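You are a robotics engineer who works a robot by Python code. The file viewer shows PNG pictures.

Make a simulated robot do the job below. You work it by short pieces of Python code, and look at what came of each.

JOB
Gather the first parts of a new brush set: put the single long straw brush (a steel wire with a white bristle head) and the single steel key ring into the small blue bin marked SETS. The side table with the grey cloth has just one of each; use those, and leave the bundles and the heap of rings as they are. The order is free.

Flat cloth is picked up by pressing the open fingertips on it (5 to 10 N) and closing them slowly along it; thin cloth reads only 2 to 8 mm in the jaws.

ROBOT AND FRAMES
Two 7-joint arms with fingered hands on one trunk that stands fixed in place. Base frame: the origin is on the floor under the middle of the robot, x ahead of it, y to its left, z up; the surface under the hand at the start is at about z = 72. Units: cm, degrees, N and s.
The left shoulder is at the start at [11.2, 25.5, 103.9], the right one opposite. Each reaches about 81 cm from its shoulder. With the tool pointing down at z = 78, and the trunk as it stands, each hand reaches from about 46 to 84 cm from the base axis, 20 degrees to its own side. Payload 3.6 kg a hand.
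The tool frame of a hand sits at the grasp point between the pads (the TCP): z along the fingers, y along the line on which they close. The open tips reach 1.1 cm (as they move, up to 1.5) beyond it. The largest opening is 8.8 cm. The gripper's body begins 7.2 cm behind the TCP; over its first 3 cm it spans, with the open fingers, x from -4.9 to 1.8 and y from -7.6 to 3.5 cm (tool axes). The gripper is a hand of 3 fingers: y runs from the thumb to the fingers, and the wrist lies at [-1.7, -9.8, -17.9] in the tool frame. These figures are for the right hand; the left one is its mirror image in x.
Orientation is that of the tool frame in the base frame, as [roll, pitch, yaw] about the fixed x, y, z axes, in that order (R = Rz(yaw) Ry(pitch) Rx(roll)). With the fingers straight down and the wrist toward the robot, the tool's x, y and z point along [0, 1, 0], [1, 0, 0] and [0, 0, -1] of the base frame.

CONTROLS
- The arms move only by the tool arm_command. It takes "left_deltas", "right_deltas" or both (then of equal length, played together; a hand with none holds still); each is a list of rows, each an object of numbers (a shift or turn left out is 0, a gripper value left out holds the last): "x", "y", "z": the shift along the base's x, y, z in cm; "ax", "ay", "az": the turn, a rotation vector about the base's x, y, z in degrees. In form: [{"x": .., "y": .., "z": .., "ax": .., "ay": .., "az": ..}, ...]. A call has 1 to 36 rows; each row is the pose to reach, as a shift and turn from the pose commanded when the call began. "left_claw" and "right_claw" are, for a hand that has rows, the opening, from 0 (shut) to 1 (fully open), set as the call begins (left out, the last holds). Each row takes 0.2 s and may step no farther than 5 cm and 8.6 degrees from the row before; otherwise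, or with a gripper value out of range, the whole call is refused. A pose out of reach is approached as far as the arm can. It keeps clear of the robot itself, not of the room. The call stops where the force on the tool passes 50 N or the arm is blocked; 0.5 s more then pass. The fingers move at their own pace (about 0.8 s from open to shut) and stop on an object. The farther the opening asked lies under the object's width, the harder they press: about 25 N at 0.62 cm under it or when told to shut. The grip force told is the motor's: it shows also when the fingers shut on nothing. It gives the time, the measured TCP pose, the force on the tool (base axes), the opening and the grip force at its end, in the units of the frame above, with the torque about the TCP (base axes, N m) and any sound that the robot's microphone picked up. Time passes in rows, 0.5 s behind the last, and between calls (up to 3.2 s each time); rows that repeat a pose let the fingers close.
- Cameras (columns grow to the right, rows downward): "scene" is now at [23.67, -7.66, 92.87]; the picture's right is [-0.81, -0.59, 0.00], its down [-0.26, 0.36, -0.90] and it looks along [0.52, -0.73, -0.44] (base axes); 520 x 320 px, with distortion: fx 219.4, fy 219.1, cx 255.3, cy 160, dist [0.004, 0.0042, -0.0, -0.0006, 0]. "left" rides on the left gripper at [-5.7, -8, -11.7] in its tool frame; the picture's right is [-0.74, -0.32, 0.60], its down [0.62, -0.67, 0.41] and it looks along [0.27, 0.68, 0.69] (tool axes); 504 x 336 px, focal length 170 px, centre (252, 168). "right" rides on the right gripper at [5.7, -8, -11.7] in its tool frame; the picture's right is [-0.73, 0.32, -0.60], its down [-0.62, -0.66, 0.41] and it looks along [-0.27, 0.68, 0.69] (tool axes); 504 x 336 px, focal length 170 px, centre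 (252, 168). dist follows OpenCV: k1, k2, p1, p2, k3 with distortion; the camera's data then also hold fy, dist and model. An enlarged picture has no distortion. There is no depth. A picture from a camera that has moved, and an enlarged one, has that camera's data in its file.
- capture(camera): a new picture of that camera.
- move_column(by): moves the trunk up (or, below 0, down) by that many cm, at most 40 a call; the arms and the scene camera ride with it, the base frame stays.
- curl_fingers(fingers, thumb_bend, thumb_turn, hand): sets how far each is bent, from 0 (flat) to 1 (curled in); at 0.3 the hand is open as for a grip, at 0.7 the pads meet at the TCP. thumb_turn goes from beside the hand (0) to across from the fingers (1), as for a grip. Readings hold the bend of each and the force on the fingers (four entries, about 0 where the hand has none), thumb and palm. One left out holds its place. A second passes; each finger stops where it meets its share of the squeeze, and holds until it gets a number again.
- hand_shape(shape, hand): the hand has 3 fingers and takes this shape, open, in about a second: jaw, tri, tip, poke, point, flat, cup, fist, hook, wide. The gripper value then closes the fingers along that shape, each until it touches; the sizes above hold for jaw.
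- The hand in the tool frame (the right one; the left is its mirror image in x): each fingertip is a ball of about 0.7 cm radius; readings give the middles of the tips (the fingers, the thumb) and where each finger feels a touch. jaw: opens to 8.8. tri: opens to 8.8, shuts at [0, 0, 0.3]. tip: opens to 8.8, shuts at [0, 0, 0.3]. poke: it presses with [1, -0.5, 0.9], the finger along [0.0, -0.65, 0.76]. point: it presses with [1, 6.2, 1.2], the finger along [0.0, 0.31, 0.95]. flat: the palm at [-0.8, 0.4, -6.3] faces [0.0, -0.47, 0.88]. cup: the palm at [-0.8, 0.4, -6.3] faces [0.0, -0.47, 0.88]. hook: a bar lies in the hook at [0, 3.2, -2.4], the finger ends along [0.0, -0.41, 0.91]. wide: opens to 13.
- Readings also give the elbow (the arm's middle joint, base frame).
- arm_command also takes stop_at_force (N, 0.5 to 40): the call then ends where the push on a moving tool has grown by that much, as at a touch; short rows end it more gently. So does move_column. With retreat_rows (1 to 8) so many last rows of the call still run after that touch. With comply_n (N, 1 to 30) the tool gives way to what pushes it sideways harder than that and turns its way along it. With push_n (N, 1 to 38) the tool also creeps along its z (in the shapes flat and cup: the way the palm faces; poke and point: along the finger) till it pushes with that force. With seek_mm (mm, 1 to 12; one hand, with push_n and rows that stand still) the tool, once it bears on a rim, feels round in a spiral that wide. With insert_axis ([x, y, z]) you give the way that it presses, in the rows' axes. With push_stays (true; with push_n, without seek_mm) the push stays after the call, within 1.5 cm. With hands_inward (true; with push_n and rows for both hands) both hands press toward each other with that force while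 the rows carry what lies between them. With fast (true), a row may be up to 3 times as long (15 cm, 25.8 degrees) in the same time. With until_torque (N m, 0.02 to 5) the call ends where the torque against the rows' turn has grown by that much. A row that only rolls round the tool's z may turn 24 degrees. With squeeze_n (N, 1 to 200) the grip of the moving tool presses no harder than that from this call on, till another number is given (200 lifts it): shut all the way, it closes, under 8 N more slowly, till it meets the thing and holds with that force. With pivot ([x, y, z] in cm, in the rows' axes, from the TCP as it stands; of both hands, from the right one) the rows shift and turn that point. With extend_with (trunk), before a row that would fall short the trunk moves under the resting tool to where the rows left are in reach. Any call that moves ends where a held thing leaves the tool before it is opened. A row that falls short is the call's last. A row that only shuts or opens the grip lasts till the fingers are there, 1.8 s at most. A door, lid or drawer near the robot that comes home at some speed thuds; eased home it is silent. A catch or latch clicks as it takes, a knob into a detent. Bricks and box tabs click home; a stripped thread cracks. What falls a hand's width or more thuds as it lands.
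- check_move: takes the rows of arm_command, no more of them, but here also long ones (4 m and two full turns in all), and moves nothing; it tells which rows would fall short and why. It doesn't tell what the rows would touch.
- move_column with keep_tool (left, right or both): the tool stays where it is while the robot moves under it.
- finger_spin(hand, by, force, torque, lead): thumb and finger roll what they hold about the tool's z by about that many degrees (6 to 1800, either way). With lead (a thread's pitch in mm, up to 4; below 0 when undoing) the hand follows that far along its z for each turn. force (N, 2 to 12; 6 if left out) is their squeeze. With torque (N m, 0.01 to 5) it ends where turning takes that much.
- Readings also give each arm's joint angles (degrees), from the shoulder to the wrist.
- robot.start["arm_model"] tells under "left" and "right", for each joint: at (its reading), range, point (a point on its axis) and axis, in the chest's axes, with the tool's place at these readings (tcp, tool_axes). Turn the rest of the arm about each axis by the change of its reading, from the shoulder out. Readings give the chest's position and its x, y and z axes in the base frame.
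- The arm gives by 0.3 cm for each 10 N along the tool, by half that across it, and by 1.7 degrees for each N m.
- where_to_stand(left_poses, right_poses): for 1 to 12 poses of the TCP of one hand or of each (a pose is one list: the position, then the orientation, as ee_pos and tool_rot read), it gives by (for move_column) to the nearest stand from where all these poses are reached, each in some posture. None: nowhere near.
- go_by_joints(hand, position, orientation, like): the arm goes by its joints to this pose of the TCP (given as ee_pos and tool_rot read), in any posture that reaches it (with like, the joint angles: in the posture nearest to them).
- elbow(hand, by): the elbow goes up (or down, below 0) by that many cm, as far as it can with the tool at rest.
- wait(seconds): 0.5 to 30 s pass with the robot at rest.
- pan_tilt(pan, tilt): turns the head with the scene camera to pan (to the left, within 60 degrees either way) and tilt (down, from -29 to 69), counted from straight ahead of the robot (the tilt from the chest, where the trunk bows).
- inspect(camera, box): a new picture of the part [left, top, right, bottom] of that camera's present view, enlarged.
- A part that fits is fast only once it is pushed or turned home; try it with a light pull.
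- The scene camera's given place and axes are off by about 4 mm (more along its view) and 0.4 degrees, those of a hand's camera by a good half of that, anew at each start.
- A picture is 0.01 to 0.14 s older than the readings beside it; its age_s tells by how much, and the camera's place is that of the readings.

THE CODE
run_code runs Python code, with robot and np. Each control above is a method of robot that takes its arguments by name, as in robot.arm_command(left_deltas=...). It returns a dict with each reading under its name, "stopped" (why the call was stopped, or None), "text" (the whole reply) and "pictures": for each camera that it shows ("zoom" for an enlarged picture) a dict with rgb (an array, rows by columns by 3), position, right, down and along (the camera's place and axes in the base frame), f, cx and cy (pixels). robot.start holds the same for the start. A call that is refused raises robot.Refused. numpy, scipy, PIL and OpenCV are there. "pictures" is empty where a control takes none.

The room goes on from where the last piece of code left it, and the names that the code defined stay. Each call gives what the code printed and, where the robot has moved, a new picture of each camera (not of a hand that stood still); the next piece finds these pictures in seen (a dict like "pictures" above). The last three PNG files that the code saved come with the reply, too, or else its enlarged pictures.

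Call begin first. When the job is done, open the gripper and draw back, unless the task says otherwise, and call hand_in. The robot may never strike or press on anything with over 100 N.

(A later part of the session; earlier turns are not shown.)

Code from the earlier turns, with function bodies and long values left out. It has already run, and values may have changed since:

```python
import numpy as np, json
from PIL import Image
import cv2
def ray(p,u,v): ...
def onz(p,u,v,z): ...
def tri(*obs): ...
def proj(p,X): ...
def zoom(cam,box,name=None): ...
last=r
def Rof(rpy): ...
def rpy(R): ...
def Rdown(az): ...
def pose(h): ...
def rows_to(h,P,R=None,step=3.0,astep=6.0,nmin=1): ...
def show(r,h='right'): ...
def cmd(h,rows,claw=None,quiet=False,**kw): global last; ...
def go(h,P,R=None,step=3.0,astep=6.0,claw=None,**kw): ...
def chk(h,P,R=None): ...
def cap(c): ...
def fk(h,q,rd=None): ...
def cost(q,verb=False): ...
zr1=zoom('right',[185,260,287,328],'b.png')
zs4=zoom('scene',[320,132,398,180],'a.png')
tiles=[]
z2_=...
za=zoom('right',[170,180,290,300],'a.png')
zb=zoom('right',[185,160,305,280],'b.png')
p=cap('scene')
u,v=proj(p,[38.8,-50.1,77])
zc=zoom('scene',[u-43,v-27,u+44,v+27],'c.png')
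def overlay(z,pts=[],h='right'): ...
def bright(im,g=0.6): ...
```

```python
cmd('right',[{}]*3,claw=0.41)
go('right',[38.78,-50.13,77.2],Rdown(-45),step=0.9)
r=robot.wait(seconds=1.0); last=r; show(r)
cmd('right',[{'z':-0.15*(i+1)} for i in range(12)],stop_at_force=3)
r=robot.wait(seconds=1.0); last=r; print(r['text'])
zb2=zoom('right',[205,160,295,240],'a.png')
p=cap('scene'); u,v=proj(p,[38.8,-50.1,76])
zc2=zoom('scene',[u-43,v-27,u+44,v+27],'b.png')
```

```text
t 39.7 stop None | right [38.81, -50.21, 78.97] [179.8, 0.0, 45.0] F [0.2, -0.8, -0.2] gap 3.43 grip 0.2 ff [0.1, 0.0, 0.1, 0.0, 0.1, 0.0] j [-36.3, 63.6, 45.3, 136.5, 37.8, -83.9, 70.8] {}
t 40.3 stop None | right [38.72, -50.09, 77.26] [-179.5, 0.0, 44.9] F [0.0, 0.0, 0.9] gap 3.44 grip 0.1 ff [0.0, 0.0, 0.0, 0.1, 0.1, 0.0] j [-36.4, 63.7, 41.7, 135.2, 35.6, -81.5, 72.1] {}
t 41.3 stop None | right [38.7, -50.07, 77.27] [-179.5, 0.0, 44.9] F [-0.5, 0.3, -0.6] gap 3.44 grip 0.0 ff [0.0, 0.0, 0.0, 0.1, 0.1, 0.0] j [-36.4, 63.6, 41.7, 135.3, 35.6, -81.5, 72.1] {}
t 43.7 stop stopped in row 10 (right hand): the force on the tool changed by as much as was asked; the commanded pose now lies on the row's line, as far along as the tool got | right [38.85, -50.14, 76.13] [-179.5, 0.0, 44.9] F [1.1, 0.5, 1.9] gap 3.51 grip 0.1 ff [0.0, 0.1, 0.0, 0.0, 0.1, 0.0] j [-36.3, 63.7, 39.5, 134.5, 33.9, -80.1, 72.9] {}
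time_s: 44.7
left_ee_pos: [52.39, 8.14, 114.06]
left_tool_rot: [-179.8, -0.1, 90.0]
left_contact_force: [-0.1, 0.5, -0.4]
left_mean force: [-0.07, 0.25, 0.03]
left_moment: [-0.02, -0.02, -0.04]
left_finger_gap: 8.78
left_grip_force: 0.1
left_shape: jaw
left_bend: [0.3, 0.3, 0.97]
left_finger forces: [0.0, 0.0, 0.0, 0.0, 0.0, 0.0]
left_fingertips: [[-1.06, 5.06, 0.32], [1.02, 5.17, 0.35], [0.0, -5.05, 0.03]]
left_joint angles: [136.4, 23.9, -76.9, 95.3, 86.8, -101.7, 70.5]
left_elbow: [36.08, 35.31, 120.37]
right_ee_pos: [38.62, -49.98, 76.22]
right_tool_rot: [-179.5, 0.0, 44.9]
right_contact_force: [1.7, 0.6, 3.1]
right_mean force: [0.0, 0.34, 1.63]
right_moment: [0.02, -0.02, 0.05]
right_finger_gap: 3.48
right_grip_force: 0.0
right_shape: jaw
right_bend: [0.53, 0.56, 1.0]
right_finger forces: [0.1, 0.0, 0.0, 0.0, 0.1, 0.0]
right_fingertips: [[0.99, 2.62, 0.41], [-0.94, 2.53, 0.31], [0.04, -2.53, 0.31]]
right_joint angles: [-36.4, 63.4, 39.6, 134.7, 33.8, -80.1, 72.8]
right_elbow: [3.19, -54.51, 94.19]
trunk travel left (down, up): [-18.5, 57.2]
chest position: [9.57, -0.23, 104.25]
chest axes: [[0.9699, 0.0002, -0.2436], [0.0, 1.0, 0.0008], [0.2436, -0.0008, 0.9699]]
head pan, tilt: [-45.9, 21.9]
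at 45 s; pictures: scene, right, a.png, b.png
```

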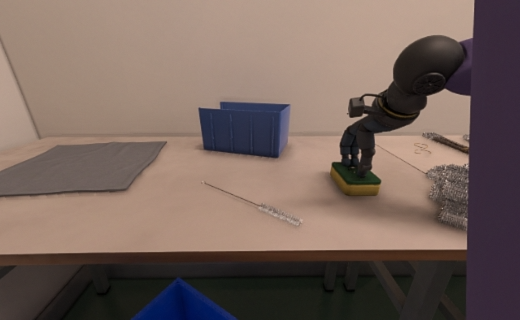

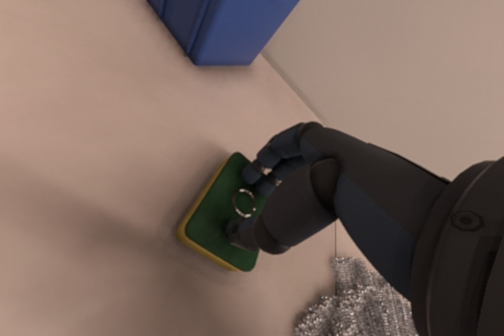

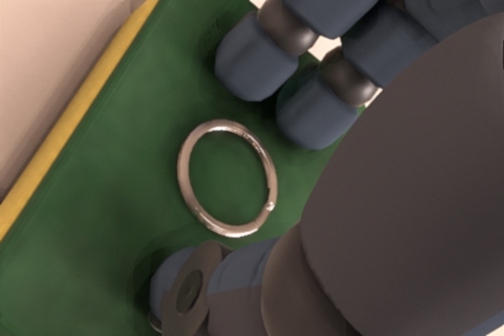

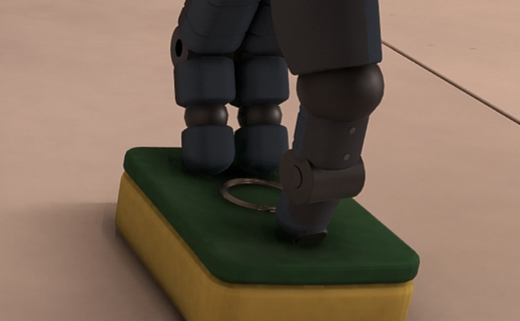

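```python
def still(h='right',t=0.8):
    global last
    last=robot.wait(seconds=t); print(last[h+'_ee_pos'],last[h+'_tool_rot'],'meanF',last[h+'_mean force'],'gap',last[h+'_finger_gap'],'grip',last[h+'_grip_force'],'ff',last[h+'_finger forces'],last[h+'_fingertips'],{k:v for k,v in last.items() if 'sound' in k or 'touch' in k})
cmd('right',[{'z':-0.1,'x':0.04,'y':-0.04},{'z':-0.2,'x':0.08,'y':-0.08}]); still()
if last['right_mean force'][2]<5:
    cmd('right',[{'z':-0.1},{'z':-0.2}]); still()
zb2=zoom('right',[205,160,295,240],'a.png')
p=cap('scene'); u,v=proj(p,[38.8,-50.1,76])
zc2=zoom('scene',[u-43,v-27,u+44,v+27]); Image.fromarray(bright(zc2['rgb'])).save('b.png')
```

```text
t 45.6 stop None | right [38.8, -50.2, 76.02] [-179.5, 0.0, 44.9] F [-0.1, -0.1, 3.5] gap 3.55 grip 0.0 ff [0.1, 0.0, 0.0, 0.0, 0.0, 0.0] j [-36.2, 63.6, 39.2, 134.4, 33.7, -79.8, 72.9] {}
[38.79, -50.21, 76.0] [-179.5, 0.0, 44.9] meanF [-0.1, -0.07, 3.04] gap 3.71 grip 0.1 ff [0.1, 0.0, 0.1, 0.0, 0.0, 0.1] [[0.96, 2.47, 0.27], [-1.04, 2.51, 0.35], [-0.03, -2.7, 0.15]] {}
t 47.2 stop None | right [38.82, -50.05, 75.94] [-179.6, 0.0, 44.9] F [-0.8, 1.0, 4.3] gap 3.52 grip 0.2 ff [0.0, 0.0, 0.0, 0.0, 0.0, 0.0] j [-36.2, 63.6, 38.8, 134.3, 33.5, -79.7, 73.1] {}
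[38.71, -50.16, 75.86] [-179.7, 0.0, 45.0] meanF [-0.3, 0.11, 4.65] gap 3.6 grip 0.0 ff [0.1, 0.0, 0.1, 0.0, 0.0, 0.0] [[1.08, 2.55, 0.38], [-0.97, 2.58, 0.43], [0.01, -2.66, 0.14]] {}
at 48 s; pictures: scene, right, a.png, b.png
```

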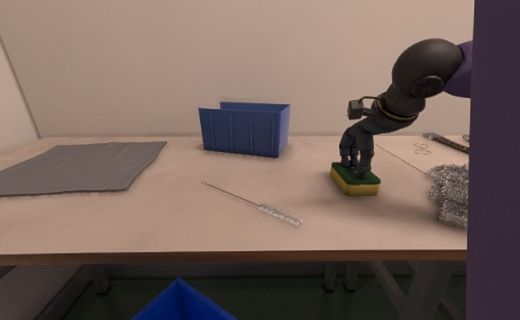

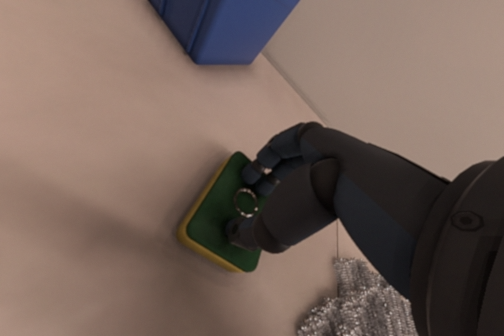

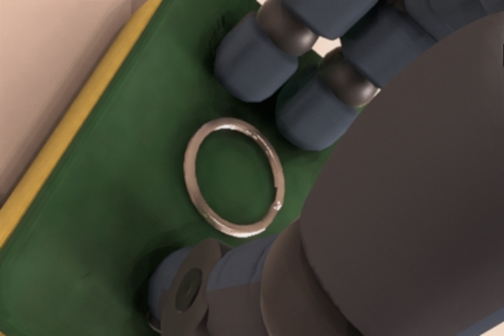

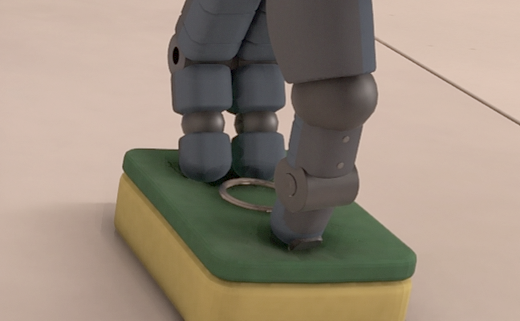

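```python
cmd('right',[{'z':-0.15},{'z':-0.3},{'z':-0.38}]); still()
cmd('right',[{}]*8,claw=0.0,squeeze_n=7); still()
zb2=zoom('right',[205,160,295,240]); Image.fromarray(bright(zb2['rgb'],.8)).save('a.png')
p=cap('scene'); u,v=proj(p,[38.8,-50.1,76])
zc2=zoom('scene',[u-43,v-27,u+44,v+27]); Image.fromarray(bright(zc2['rgb'])).save('b.png')
print(last['text'])
```

```text
t 49.1 stop None | right [38.81, -50.09, 75.54] [-179.7, 0.0, 45.1] F [-0.2, 0.8, 7.5] gap 3.58 grip 0.0 ff [0.0, 0.1, 0.0, 0.0, 0.0, 0.0] j [-36.1, 63.6, 38.2, 133.9, 32.9, -79.0, 73.2] {}
[38.8, -50.09, 75.53] [-179.7, 0.1, 45.1] meanF [-1.04, 0.76, 7.72] gap 3.57 grip 0.0 ff [0.0, 0.1, 0.0, 0.1, 0.1, 0.0] [[1.05, 2.46, 0.33], [-0.97, 2.5, 0.3], [-0.03, -2.61, 0.34]] {}
t 51.6 stop None | right [38.82, -50.13, 75.52] [-179.7, 0.0, 45.1] F [-0.4, 0.6, 7.6] gap 2.04 grip 6.9 ff [1.0, 1.0, 0.0, 0.0, 2.2, 0.0] j [-36.1, 63.6, 38.2, 133.8, 32.9, -79.0, 73.2] {}
[38.83, -50.14, 75.51] [-179.7, 0.1, 45.1] meanF [0.35, -0.66, 6.62] gap 1.92 grip 5.0 ff [0.3, 0.3, 0.1, 0.0, 0.0, 0.0] [[1.06, 1.63, 0.3], [-0.97, 1.56, 0.32], [-0.03, -1.59, 0.25]] {}
time_s: 52.4
left_ee_pos: [52.19, 8.16, 114.06]
left_tool_rot: [-179.8, -0.1, 90.0]
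left_contact_force: [0.1, -0.2, 0.3]
left_mean force: [-0.04, -0.31, 0.12]
left_moment: [-0.02, -0.01, -0.02]
left_finger_gap: 8.78
left_grip_force: 0.0
left_shape: jaw
left_bend: [0.3, 0.3, 0.97]
left_finger forces: [0.0, 0.1, 0.0, 0.1, 0.0, 0.0]
left_fingertips: [[-1.06, 5.06, 0.32], [1.02, 5.17, 0.35], [0.0, -5.05, 0.03]]
left_joint angles: [136.4, 23.9, -76.9, 95.3, 86.8, -101.7, 70.5]
left_elbow: [36.08, 35.31, 120.37]
right_ee_pos: [38.83, -50.14, 75.51]
right_tool_rot: [-179.7, 0.1, 45.1]
right_contact_force: [-0.4, -0.6, 6.8]
right_mean force: [0.35, -0.66, 6.62]
right_moment: [-0.06, -0.02, 0.05]
right_finger_gap: 1.92
right_grip_force: 5.0
right_shape: jaw
right_bend: [0.63, 0.61, 1.0]
right_finger forces: [0.3, 0.3, 0.1, 0.0, 0.0, 0.0]
right_fingertips: [[1.06, 1.63, 0.3], [-0.97, 1.56, 0.32], [-0.03, -1.59, 0.25]]
right_joint angles: [-36.1, 63.6, 38.2, 133.8, 32.8, -79.0, 73.2]
right_elbow: [3.32, -54.39, 94.47]
trunk travel left (down, up): [-18.5, 57.2]
chest position: [9.65, -0.19, 104.15]
chest axes: [[0.9699, 0.0001, -0.2433], [0.0, 1.0, 0.0005], [0.2433, -0.0005, 0.9699]]
head pan, tilt: [-45.9, 21.9]
at 52 s; pictures: scene, right, a.png, b.png
```

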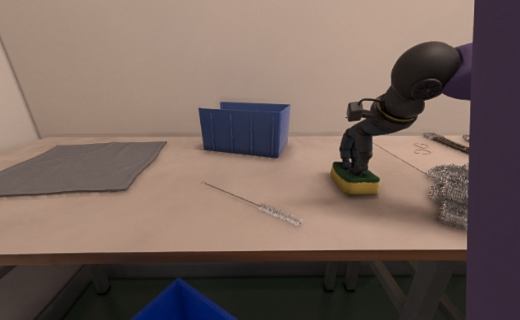

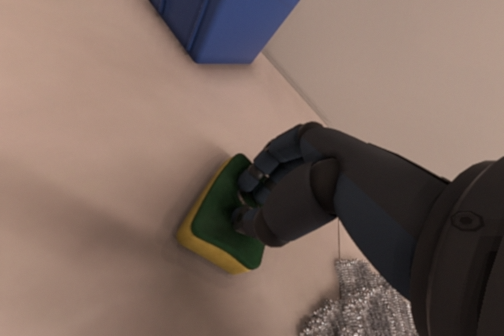

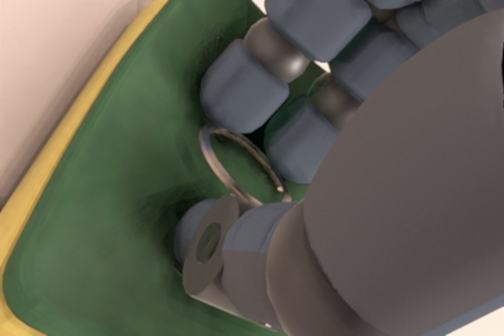

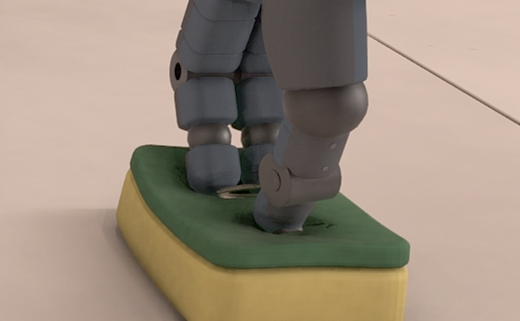

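```python
still()
zb3=zoom('right',[222,180,282,220]); Image.fromarray(bright(zb3['rgb'],.7)).resize((1008,672),Image.BICUBIC).save('a.png')
p=cap('scene'); u,v=proj(p,[38.8,-50.1,75.3])
zc3=zoom('scene',[u-20,v-12,u+22,v+14]); Image.fromarray(bright(zc3['rgb'])).resize((1040,640),Image.BICUBIC).save('b.png')
print(zb3['rgb'].shape,zc3['rgb'].shape)
```

```text
[38.83, -50.14, 75.51] [-179.7, 0.0, 45.1] meanF [0.15, -0.31, 6.82] gap 1.92 grip 4.9 ff [0.3, 0.3, 0.0, 0.0, 0.0, 0.0] [[1.06, 1.63, 0.3], [-0.97, 1.56, 0.32], [-0.03, -1.59, 0.25]] {}
(336, 504, 3) (321, 520, 3)
at 53 s; pictures: scene, a.png, b.png
```

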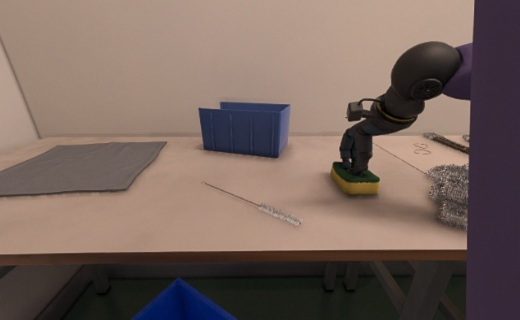

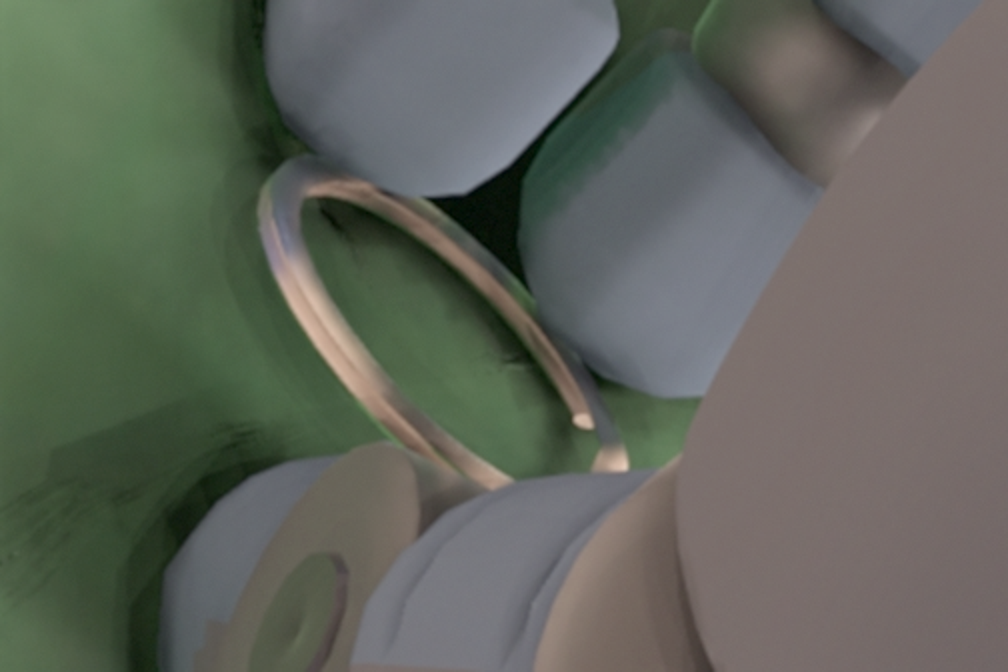

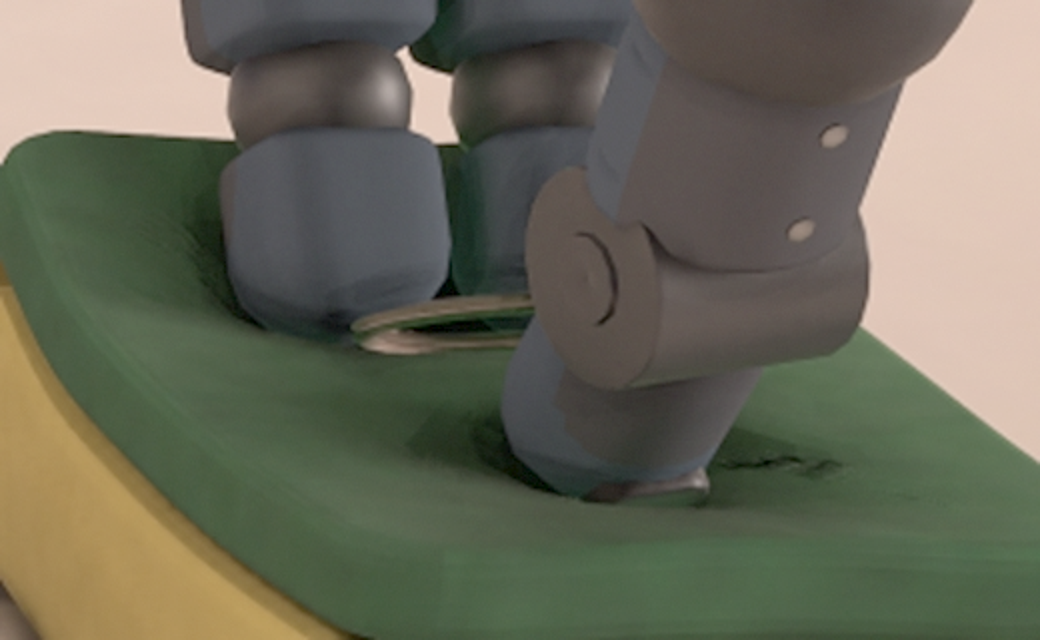

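```python
def look(tag=''):
    zb=zoom('right',[216,172,288,220])
    p=cap('scene'); P,_=pose('right'); u,v=proj(p,P+[0,0,-0.3])
    zc=zoom('scene',[u-28,v-17,u+30,v+19])
    a=Image.fromarray(bright(zb['rgb'],.7)); b=Image.fromarray(bright(zc['rgb'])).resize((544,336))
    return np.hstack([np.array(a.resize((504,336))),np.array(b)])
cmd('right',[{'z':0.1},{'z':0.2}]); still()
t1=look()
Image.fromarray(t1).save('a.png')
```

```text
t 54.1 stop None | right [38.84, -50.15, 75.77] [-179.7, 0.1, 45.1] F [0.2, 0.0, 4.7] gap 1.92 grip 5.4 ff [0.2, 0.2, 0.0, 0.1, 0.1, 0.0] j [-36.0, 63.6, 38.4, 133.9, 33.1, -79.2, 73.0] {}
[38.82, -50.15, 75.77] [-179.6, 0.0, 44.9] meanF [0.26, 0.0, 5.41] gap 1.53 grip 7.5 ff [0.0, 0.0, 0.1, 0.0, 0.0, 0.0] [[0.97, 1.27, 0.25], [-1.0, 1.28, 0.38], [-0.05, -1.36, 0.24]] {}
at 55 s; pictures: scene, right, a.png
```

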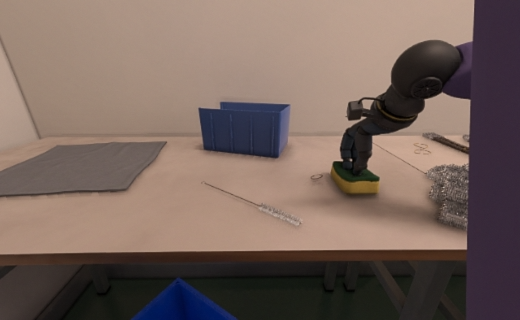

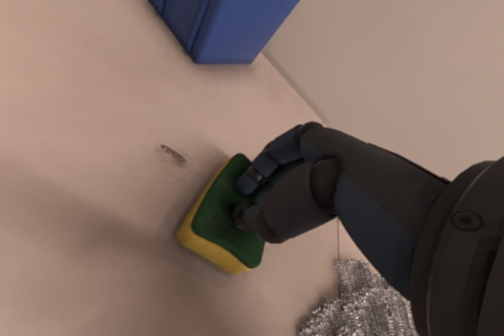

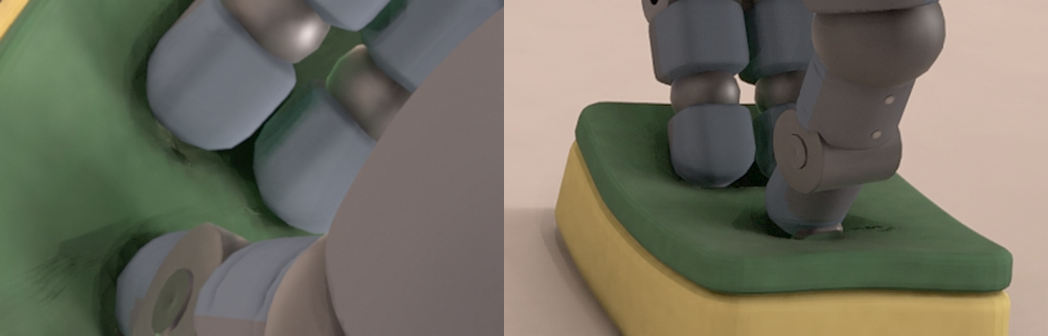

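```python
print(last['text'][-300:])
still(t=1.0)
pa=cap('scene'); Image.fromarray(pa['rgb']).save('a.png')
cmd('right',[{}]*4,claw=0.4)
go('right',[38.8,-50.1,82],Rdown(-45),step=0.8)
zz=zoom('scene',[240,140,400,238],'b.png')
```

```text
right_joint angles: [-36.0, 63.6, 38.4, 133.9, 33.2, -79.3, 73.0]
right_elbow: [3.32, -54.39, 94.47]
trunk travel left (down, up): [-18.5, 57.2]
chest position: [9.65, -0.19, 104.15]
chest axes: [[0.9699, 0.0001, -0.2434], [0.0, 1.0, 0.0006], [0.2434, -0.0006, 0.9699]]
head pan, tilt: [-45.9, 21.9]
[38.94, -50.24, 75.75] [-179.7, 0.0, 44.9] meanF [1.23, -1.43, 5.12] gap 0.68 grip 6.5 ff [0.0, 0.0, 0.0, 0.0, 0.0, 0.1] [[1.04, 0.91, 0.17], [-1.02, 0.91, 0.14], [0.02, -0.59, 0.1]] {}
t 59.5 stop None | right [38.92, -50.16, 75.82] [-179.5, -0.1, 44.9] F [-1.2, 1.0, 5.3] gap 2.92 grip 1.3 ff [0.0, 0.0, 0.0, 0.1, 0.0, 0.0] j [-35.9, 63.7, 38.6, 134.0, 33.4, -79.5, 73.0] {}
t 61.5 stop None | right [38.86, -50.23, 81.74] [-180.0, 0.0, 45.0] F [-0.2, 0.1, 0.0] gap 3.45 grip 0.0 ff [0.0, 0.0, 0.0, 0.0, 0.0, 0.0] j [-33.2, 63.5, 49.1, 137.8, 42.1, -88.8, 68.1] {}
at 62 s; pictures: scene, right, a.png, b.png
```

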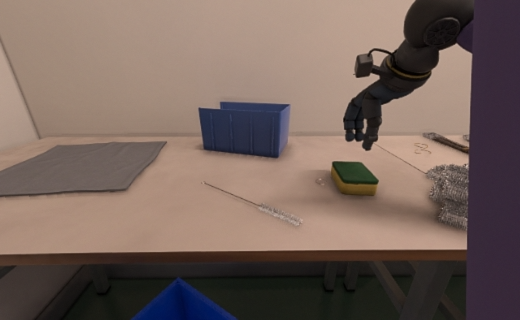

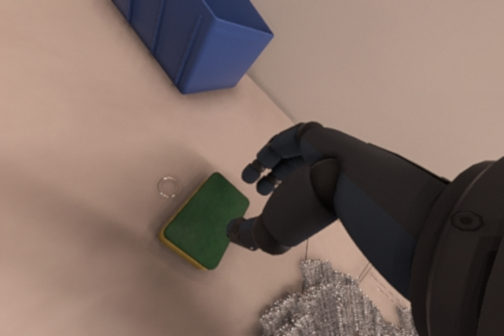

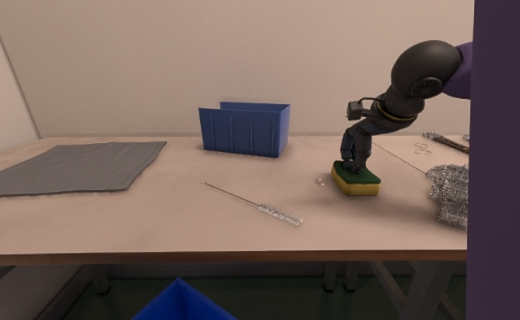

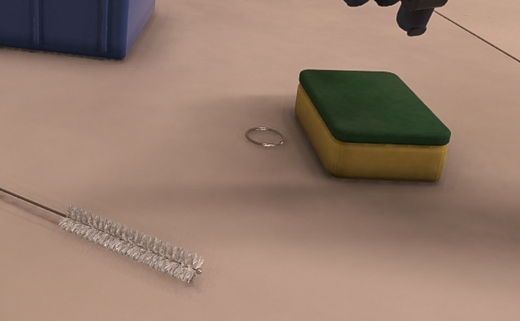

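```python
zr5=zoom('right',[128,155,218,215],'c.png')
go('right',[40,-42,92],Rdown(-10))
c=chk('right',[37,-25,93.5],Rdown(37))
if 'every row' in c['text']:
    go('right',[37,-25,93.5],Rdown(37))
    last=robot.pan_tilt(pan=-52,tilt=5)
    def side(shape,claws):
        global last
        out=[]
        last=robot.hand_shape(shape=shape,hand='right')
        for c in claws:
            cmd('right',[{}]*5,claw=c,quiet=True,squeeze_n=10)
            print(shape,c,last['right_finger_gap'],last['right_fingertips'],last['right_bend'])
            p=cap('scene'); u,v=proj(p,last['right_ee_pos'])
            z=zoom('scene',[u-43,v-30,u+44,v+24]); im=bright(overlay(z),.55); cv2.putText(im,f'{shape} {c}',(5,20),0,0.6,(255,255,255),1)
            out.append(cv2.resize(im,(520,320)))
        return out
    T=side('jaw',[0.3,0.15,0.04])+side('tip',[0.3,0.15,0.04])
    Image.fromarray(np.vstack([np.hstack(T[:3]),np.hstack(T[3:])])).save('a.png')
    print(cap('scene')['position'])
```

```text
t 63.3 stop None | right [39.86, -41.88, 91.95] [179.8, 0.5, 80.3] F [0.4, -0.5, -0.2] gap 3.47 grip 0.1 ff [0.1, 0.0, 0.0, 0.1, 0.0, 0.1] j [-26.1, 72.1, 64.8, 142.0, 72.3, -88.8, 43.3] {}
right hand would fall short: row 2, 3, 4, 5, 6 (row 2: joint 4 at its end (1 is at the shoulder); short by 2.1 cm and 5.0 degrees; the last pose is in reach with the trunk moved by -15.0 cm; with extend_with the robot looks for a place from which the rows are in reach)
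right fingertips at the last pose, as now bent (base frame): [[38.4, -22.7, 93.2], [39.6, -24.3, 93.2], [34.9, -26.6, 93.3]]
at 63 s; pictures: scene, right, c.png
```

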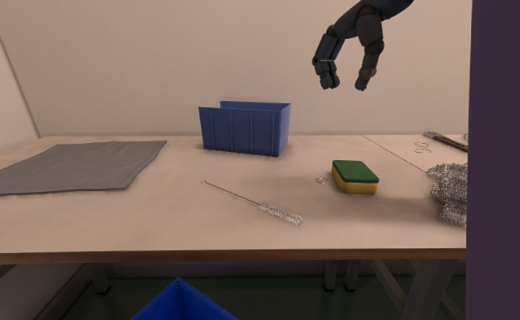

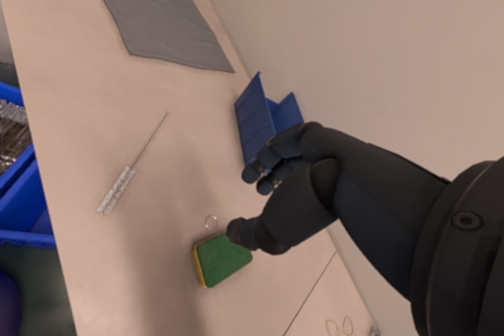

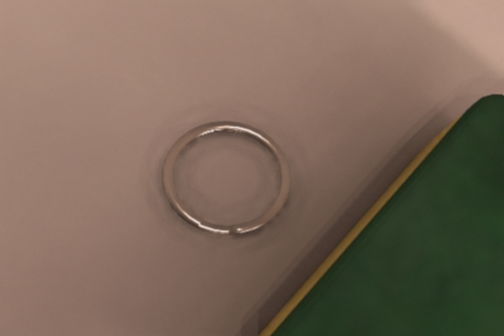

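```python
zr6=zoom('right',[180,200,243,242])
for P,az in [([42,-4,93.5],-78),([43,-10,93.5],-96),([44,0,93.5],-69)]:
    c=chk('left',P,Rdown(az))
    if 'every row' in c['text']: break
else: raise SystemExit
go('left',P,Rdown(az))
last=robot.pan_tilt(pan=az+88,tilt=5)
def side(shape,claws,h='left'):
    global last
    out=[]
    last=robot.hand_shape(shape=shape,hand=h)
    for c in claws:
        cmd(h,[{}]*5,claw=c,quiet=True,squeeze_n=10)
        print(shape,c,last[h+'_finger_gap'],last[h+'_fingertips'],last[h+'_bend'])
        p=cap('scene'); u,v=proj(p,last[h+'_ee_pos'])
        z=zoom('scene',[u-43,v-30,u+44,v+24]); im=bright(overlay(z,h=h),.55); cv2.putText(im,f'{shape} {c}',(5,20),0,0.6,(255,255,255),1)
        out.append(cv2.resize(im,(520,320)))
    return out
T=side('jaw',[0.3,0.15,0.04])+side('tip',[0.3,0.15,0.04])
Image.fromarray(np.vstack([np.hstack(T[:3]),np.hstack(T[3:])])).save('a.png')
print(cap('scene')['position'])
```

```text
every row is in reach
left fingertips at the last pose, as now bent (base frame): [[42.0, -9.1, 93.2], [44.0, -8.7, 93.2], [40.9, 1.1, 93.4]]
t 66.6 stop None | left [41.91, -3.95, 93.51] [179.8, 0.1, 12.0] F [-0.2, -0.4, -0.4] gap 8.78 grip 0.0 ff [0.0, 0.0, 0.0, 0.0, 0.0, 0.1] j [105.5, 21.9, -76.8, 116.9, 85.8, -66.2, 19.3] {}
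jaw 0.3 2.48 [[-0.95, 1.98, 0.43], [0.93, 2.05, 0.39], [-0.04, -2.14, 0.2]] [0.58, 0.58, 1.0]
jaw 0.15 1.14 [[-1.02, 1.36, 0.3], [0.96, 1.43, 0.34], [0.0, -1.43, 0.38]] [0.64, 0.65, 1.0]
jaw 0.04 0.4 [[-1.0, 0.92, 0.34], [1.06, 0.84, 0.27], [-0.04, -1.01, 0.19]] [0.68, 0.68, 1.0]
tip 0.3 2.8 [[-1.03, 1.94, 0.37], [0.97, 1.99, 0.42], [0.02, -2.26, 0.26]] [0.58, 0.57, 1.0]
tip 0.15 1.39 [[-1.04, 1.34, 0.37], [0.95, 1.4, 0.29], [0.04, -1.5, 0.26]] [0.64, 0.64, 1.0]
tip 0.04 0.47 [[-0.99, 0.89, 0.41], [0.99, 0.88, 0.36], [-0.01, -1.02, 0.17]] [0.68, 0.67, 1.0]
[27.47  1.54 93.38]
at 82 s; pictures: scene, left, a.png
```

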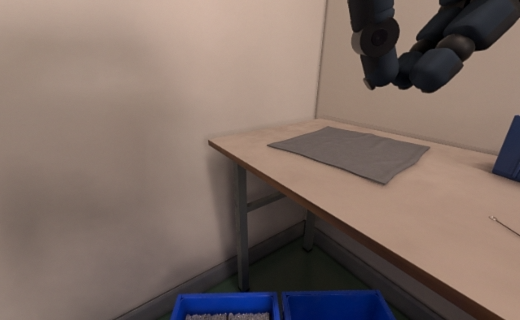

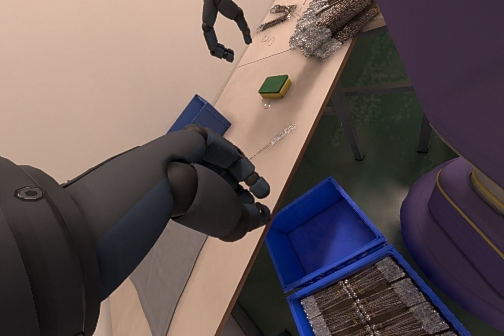

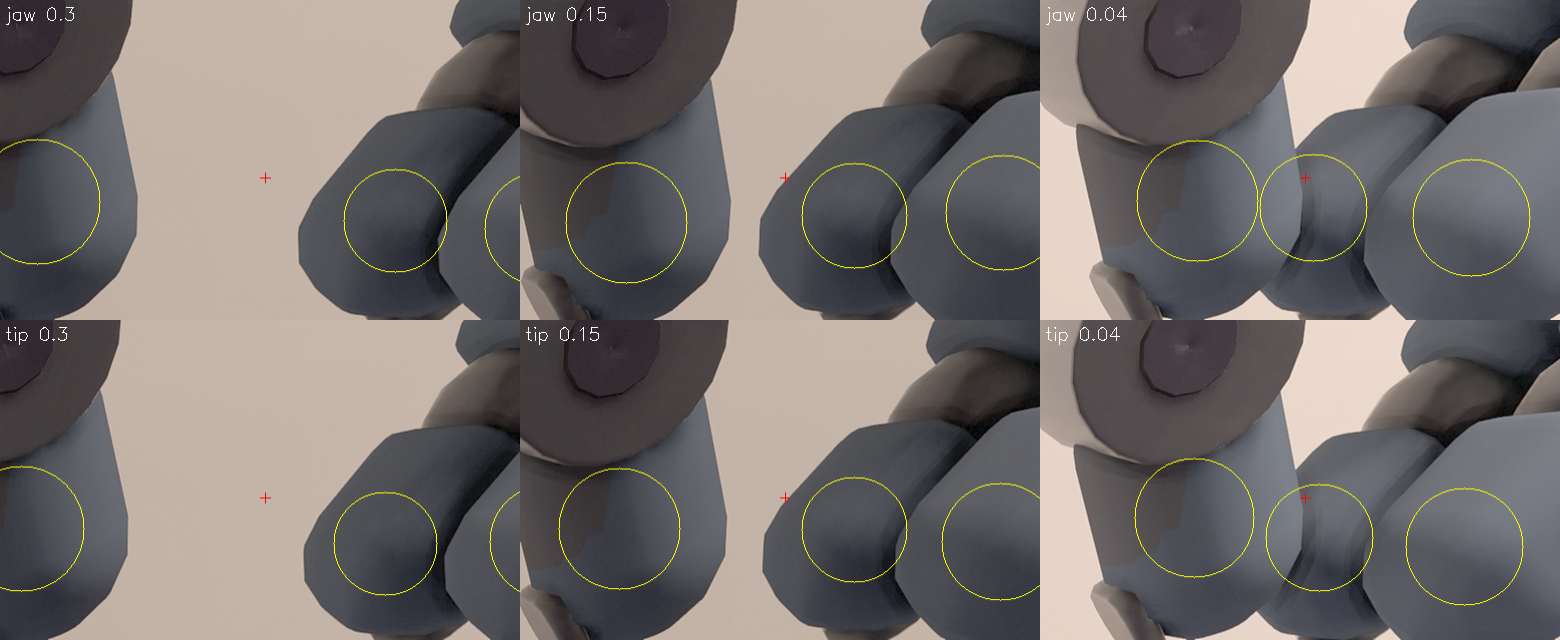

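```python
last=robot.pan_tilt(pan=-8,tilt=5)
p=cap('scene'); print(p['position'],p['along'])
c0=p['position']; P=np.array([45,-4,c0[2]+1.2]); az=np.degrees(np.arctan2(P[1]-c0[1],P[0]-c0[0]))-90
go('left',P,Rdown(az))
last=robot.hand_shape(shape='jaw',hand='left')
T=[]
for c in [0.45,0.3,0.15,0.04]:
    cmd('left',[{}]*5,claw=c,quiet=True)
    print(c,last['left_finger_gap'],last['left_fingertips'])
    p=cap('scene'); u,v=proj(p,last['left_ee_pos'])
    z=zoom('scene',[u-52,v-34,u+52,v+30]); im=bright(overlay(z,h='left'),.55); print(z['f']/np.linalg.norm(P-c0))
    T.append(cv2.resize(im,(780,480),interpolation=cv2.INTER_CUBIC))
Image.fromarray(np.vstack([np.hstack(T[:2]),np.hstack(T[2:])])).save('a.png')
```

```text
[27.52 -1.39 93.37] [ 0.9111 -0.1264 -0.3923]
t 84.5 stop None | left [44.99, -3.95, 94.56] [-179.9, -0.1, -8.6] F [-0.2, -0.6, 0.3] gap 0.47 grip 0.0 ff [0.0, 0.0, 0.1, 0.0, 0.0, 0.0] j [102.7, 18.3, -72.3, 101.8, 101.5, -71.3, -15.1] {}
0.45 3.99 [[-0.97, 2.77, 0.41], [0.97, 2.73, 0.43], [0.0, -2.81, 0.32]]
61.988866047591195
0.3 2.71 [[-0.87, 2.07, 0.33], [1.08, 1.97, 0.35], [0.05, -2.24, 0.25]]
61.988866047591195
0.15 1.21 [[-0.92, 1.44, 0.27], [1.07, 1.46, 0.28], [-0.03, -1.45, 0.18]]
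61.988866047591195
0.04 0.24 [[-1.03, 0.85, 0.36], [0.91, 0.92, 0.46], [0.04, -0.91, 0.37]]
61.988866047591195
at 93 s; pictures: scene, left, a.png
```

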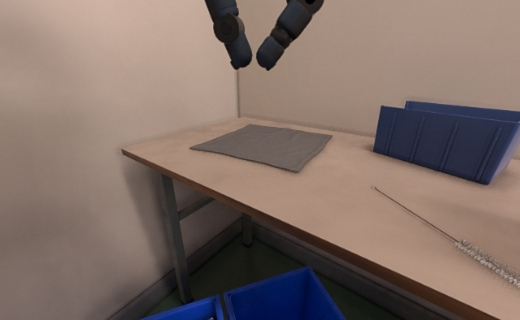

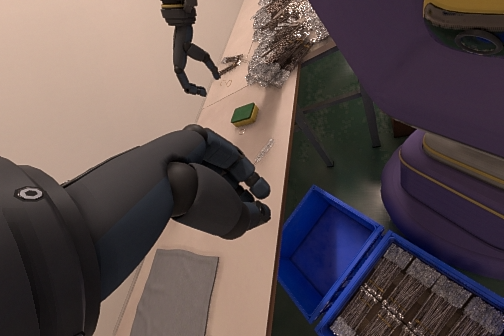

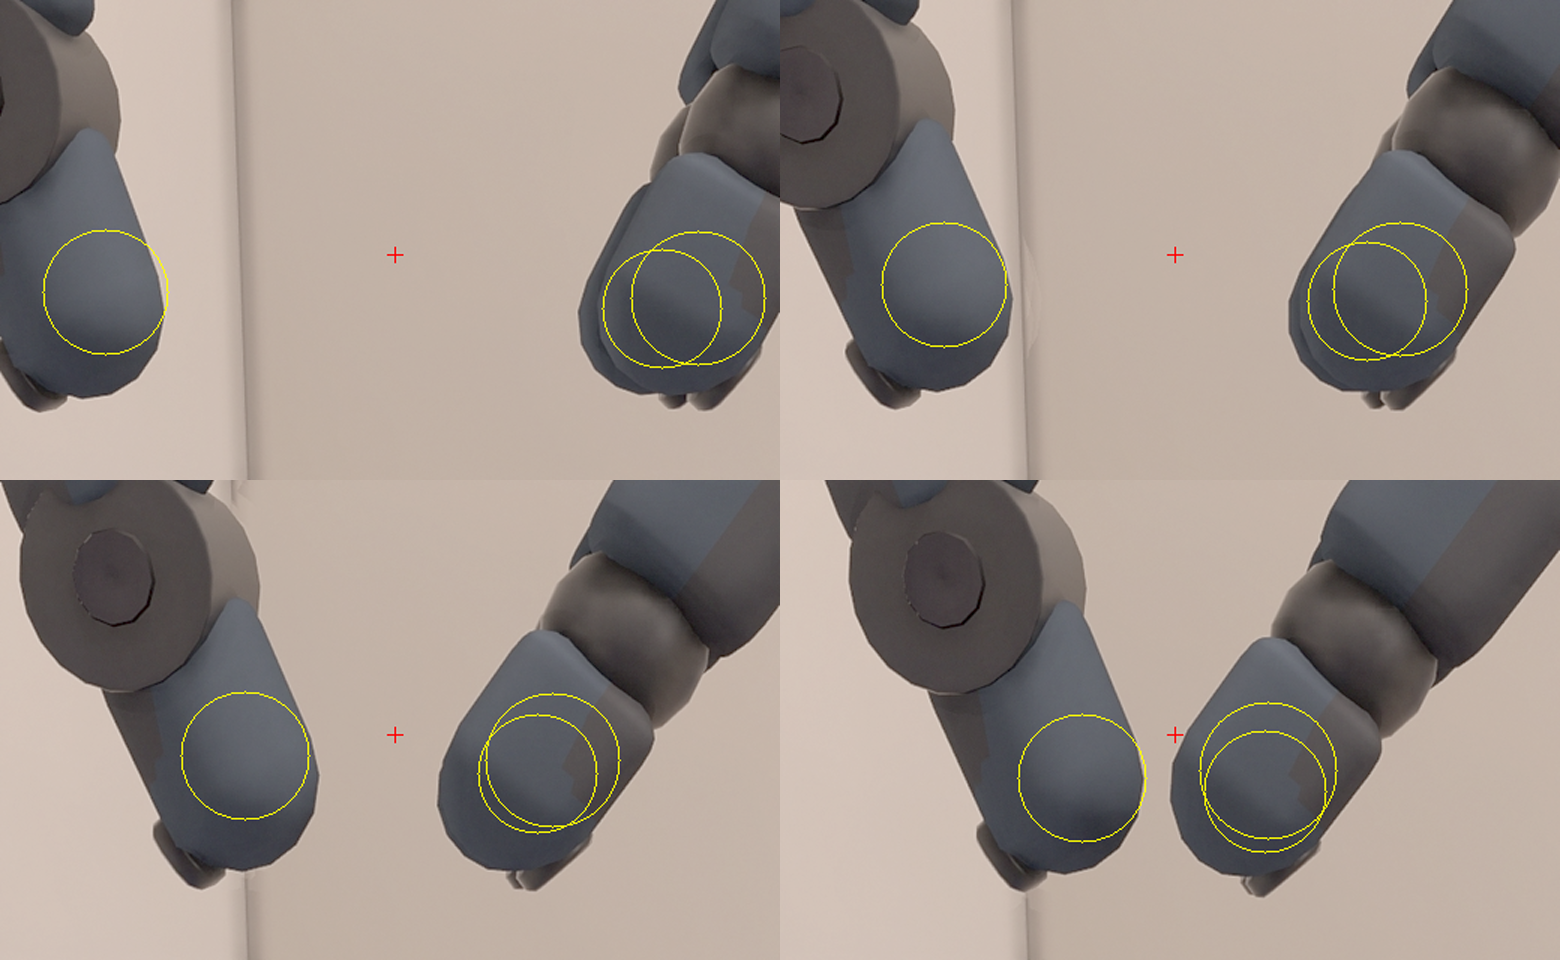

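```python
go('left',[48,10,108],Rdown(-40),claw=1.0)
last=robot.pan_tilt(pan=-45,tilt=22)
def fit_ring(z,guess,zz_,rad=1.18,verbose=True):
    pass
print(onz(zr5,226,178,72).round(2),[onz(zr5,*uv,72).round(2) for uv in [(162,178),(291,178),(226,121),(226,236)]])
print('sponge side',[onz(zr5,*uv,72.5).round(2) for uv in [(258,336),(455,118)]])
X=onz(zr5,226,178,72)
go('right',[X[0],X[1],80],Rdown(-45),claw=0.38)
p=cap('right'); u,v=proj(p,X)
zr7=zoom('right',[u-45,v-30,u+45,v+30],'a.png')
p=cap('scene'); u,v=proj(p,X+[0,0,2])
zs7=zoom('scene',[u-43,v-27,u+44,v+27],'b.png')
Image.fromarray(zr6['rgb']).save('c.png')
```

```text
t 95.0 stop None | left [47.96, 10.14, 108.16] [-180.0, 0.2, 50.3] F [0.0, -0.2, 0.4] gap 8.27 grip 0.1 ff [0.1, 0.1, 0.0, 0.0, 0.0, 0.0] j [124.6, 39.5, -70.1, 112.8, 95.4, -83.9, 38.9] {}
[ 43.99 -46.53  72.  ] [array([ 44.12, -45.29,  72.  ]), array([ 43.84, -47.9 ,  72.  ]), array([ 45.33, -46.72,  72.  ]), array([ 42.69, -46.35,  72.  ])]
sponge side [array([ 40.37, -46.51,  72.5 ]), array([ 44.85, -52.02,  72.5 ])]
t 97.9 stop None | right [43.89, -46.68, 79.99] [-179.8, -0.1, 44.8] F [-0.5, 0.2, 0.6] gap 3.43 grip 0.0 ff [0.0, 0.0, 0.0, 0.1, 0.0, 0.0] j [-34.2, 83.4, 37.9, 133.0, 42.5, -82.6, 88.2] {}
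at 98 s; pictures: scene, right, left, a.png, b.png, c.png
```

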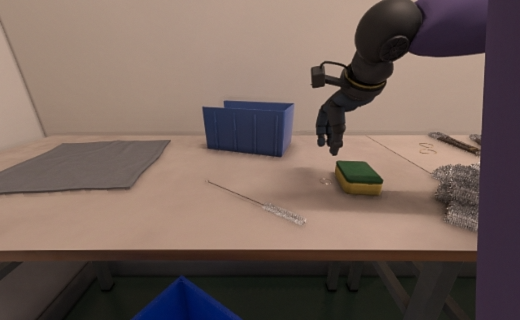

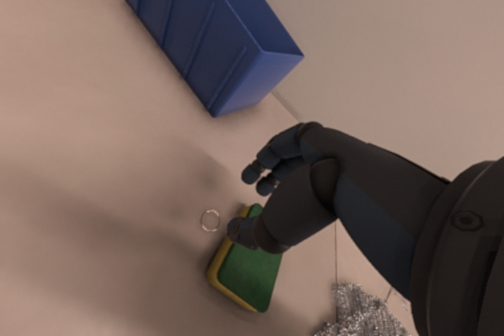

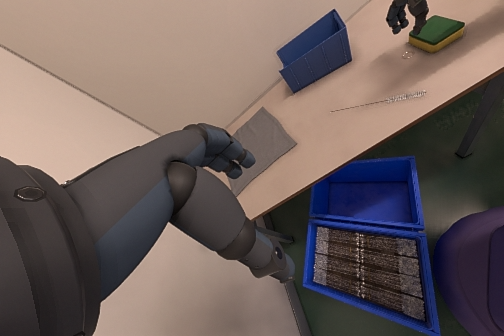

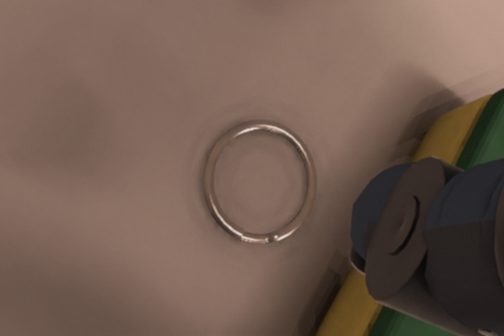

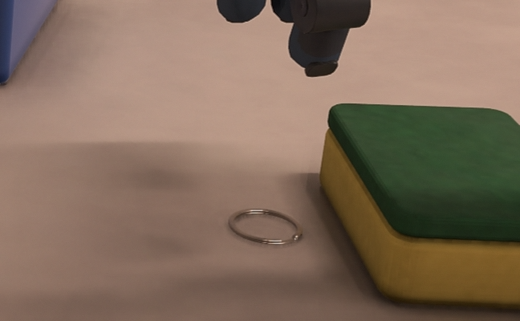

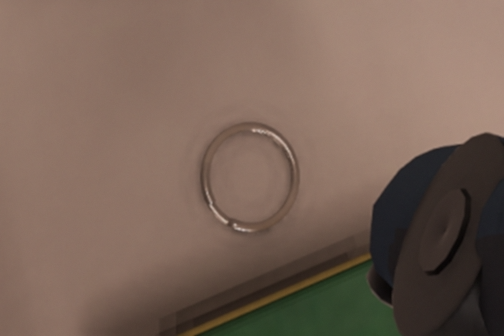

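```python
X,e=tri((zr5,226,178),(zr6,250,177),(zr7,260.5,182)); print(X,e)
for z in (71.8,72,72.2): print(z,onz(zr5,226,178,z).round(2),onz(zr6,250,177,z).round(2),onz(zr7,260.5,182,z).round(2),onz(zs7,265,226.5,z).round(2))
RG=onz(zr7,260.5,182,72.05)
go('right',[RG[0],RG[1],74.6],Rdown(-48),step=1.0); still()
p=cap('right'); u,v=proj(p,RG)
zr8=zoom('right',[u-45,v-35,u+45,v+25]); Image.fromarray(bright(overlay(zr8,[RG]),.8)).save('a.png')
p=cap('scene'); u,v=proj(p,RG+[0,0,2])
zs8=zoom('scene',[u-43,v-27,u+44,v+27]); Image.fromarray(bright(zs8['rgb'],.7)).save('b.png')
```

```text
[ 43.77 -46.46  72.34] [0.11, 0.11, 0.04]
71.8 [ 44.05 -46.59  71.8 ] [ 43.87 -46.73  71.8 ] [ 43.8  -46.68  71.8 ] [ 43.5  -46.42  71.8 ]
72 [ 43.99 -46.53  72.  ] [ 43.8  -46.65  72.  ] [ 43.78 -46.58  72.  ] [ 43.33 -46.06  72.  ]
72.2 [ 43.92 -46.47  72.2 ] [ 43.73 -46.58  72.2 ] [ 43.77 -46.49  72.2 ] [ 43.15 -45.69  72.2 ]
t 99.5 stop None | right [43.92, -46.54, 74.67] [-179.9, 0.0, 42.0] F [-0.5, 0.5, -0.4] gap 3.43 grip 0.1 ff [0.0, 0.0, 0.1, 0.0, 0.1, 0.0] j [-39.2, 90.8, 28.5, 130.0, 35.4, -75.6, 102.7] {}
[43.91, -46.52, 74.69] [-179.9, 0.1, 42.0] meanF [-0.04, -0.13, -0.06] gap 3.43 grip 0.1 ff [0.0, 0.1, 0.1, 0.0, 0.0, 0.0] [[0.95, 2.38, 0.35], [-1.04, 2.38, 0.31], [-0.13, -2.48, 0.18]] {}
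at 100 s; pictures: scene, right, a.png, b.png
```

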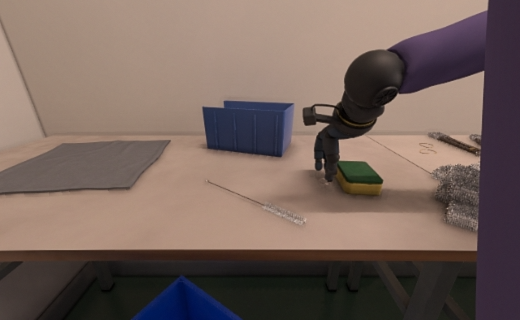

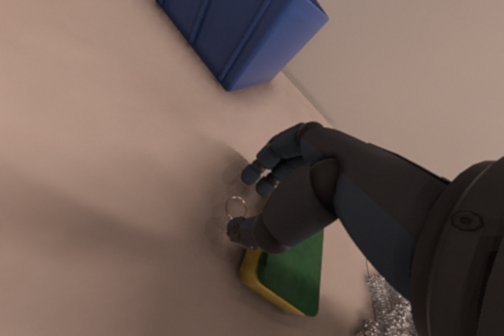

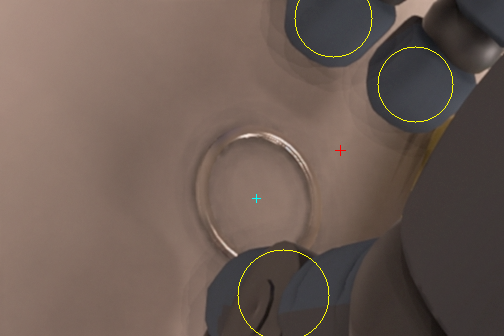

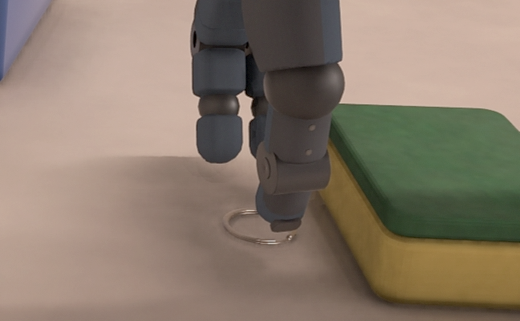

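```python
cmd('right',[{'x':-0.12,'y':-0.02,'z':-0.4},{'x':-0.12,'y':-0.02,'z':-0.7}]); 
cmd('right',[{'z':-0.1*(i+1)} for i in range(14)],stop_at_force=3); still()
def look2(name='a.png',X=None):
    P,_=pose('right')
    if X is None: X=P+[0,0,-1.2]
    zb=zoom('right',[203,164,287,236])
    p=cap('scene'); u,v=proj(p,X)
    zc=zoom('scene',[u-28,v-22,u+30,v+14])
    a=Image.fromarray(bright(zb['rgb'],.7)); b=Image.fromarray(bright(zc['rgb'],.7))
    a=a.resize((int(a.width*480/a.height),480),Image.BICUBIC); b=b.resize((int(b.width*480/b.height),480),Image.BICUBIC)
    Image.fromarray(np.hstack([np.array(a),np.array(b)])).save(name); return zb,zc
zb,zc=look2()
print(last['text'][last['text'].find('right_ee'):])
```

```text
t 100.9 stop None | right [43.79, -46.55, 73.93] [-180.0, 0.1, 42.3] F [-0.1, -0.8, -0.2] gap 3.43 grip 0.1 ff [0.0, 0.0, 0.1, 0.0, 0.1, 0.0] j [-40.0, 91.2, 27.6, 129.7, 34.3, -74.6, 103.7] {}
t 103.5 stop stopped in row 10 (right hand): the force on the tool changed by as much as was asked; the commanded pose now lies on the row's line, as far along as the tool got | right [43.82, -46.37, 73.15] [-179.9, 0.1, 42.1] F [0.3, 0.3, -0.3] gap 3.43 grip 0.0 ff [0.1, 0.1, 0.1, 0.0, 0.0, 0.1] j [-41.1, 92.8, 26.6, 129.0, 33.4, -73.2, 106.0] {}
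[43.82, -46.37, 73.16] [-179.9, 0.1, 42.1] meanF [-0.11, -0.09, -0.39] gap 3.43 grip 0.1 ff [0.0, 0.0, 0.1, 0.0, 0.0, 0.0] [[0.95, 2.38, 0.35], [-1.04, 2.38, 0.31], [-0.13, -2.48, 0.18]] {}
right_ee_pos: [43.82, -46.37, 73.16]
right_tool_rot: [-179.9, 0.1, 42.1]
right_contact_force: [0.4, 0.5, -0.9]
right_mean force: [-0.11, -0.09, -0.39]
right_moment: [0.01, -0.02, 0.02]
right_finger_gap: 3.43
right_grip_force: 0.1
right_shape: jaw
right_bend: [0.55, 0.54, 1.0]
right_finger forces: [0.0, 0.0, 0.1, 0.0, 0.0, 0.0]
right_fingertips: [[0.95, 2.38, 0.35], [-1.04, 2.38, 0.31], [-0.13, -2.48, 0.18]]
right_joint angles: [-41.1, 92.8, 26.6, 129.0, 33.4, -73.2, 106.0]
right_elbow: [14.93, -56.44, 103.36]
trunk travel left (down, up): [-18.5, 57.3]
chest position: [9.71, -0.03, 104.17]
chest axes: [[0.9697, 0.0002, -0.2445], [0.0, 1.0, 0.0007], [0.2445, -0.0007, 0.9697]]
head pan, tilt: [-45.1, 22.1]
at 104 s; pictures: scene, right, a.png
```

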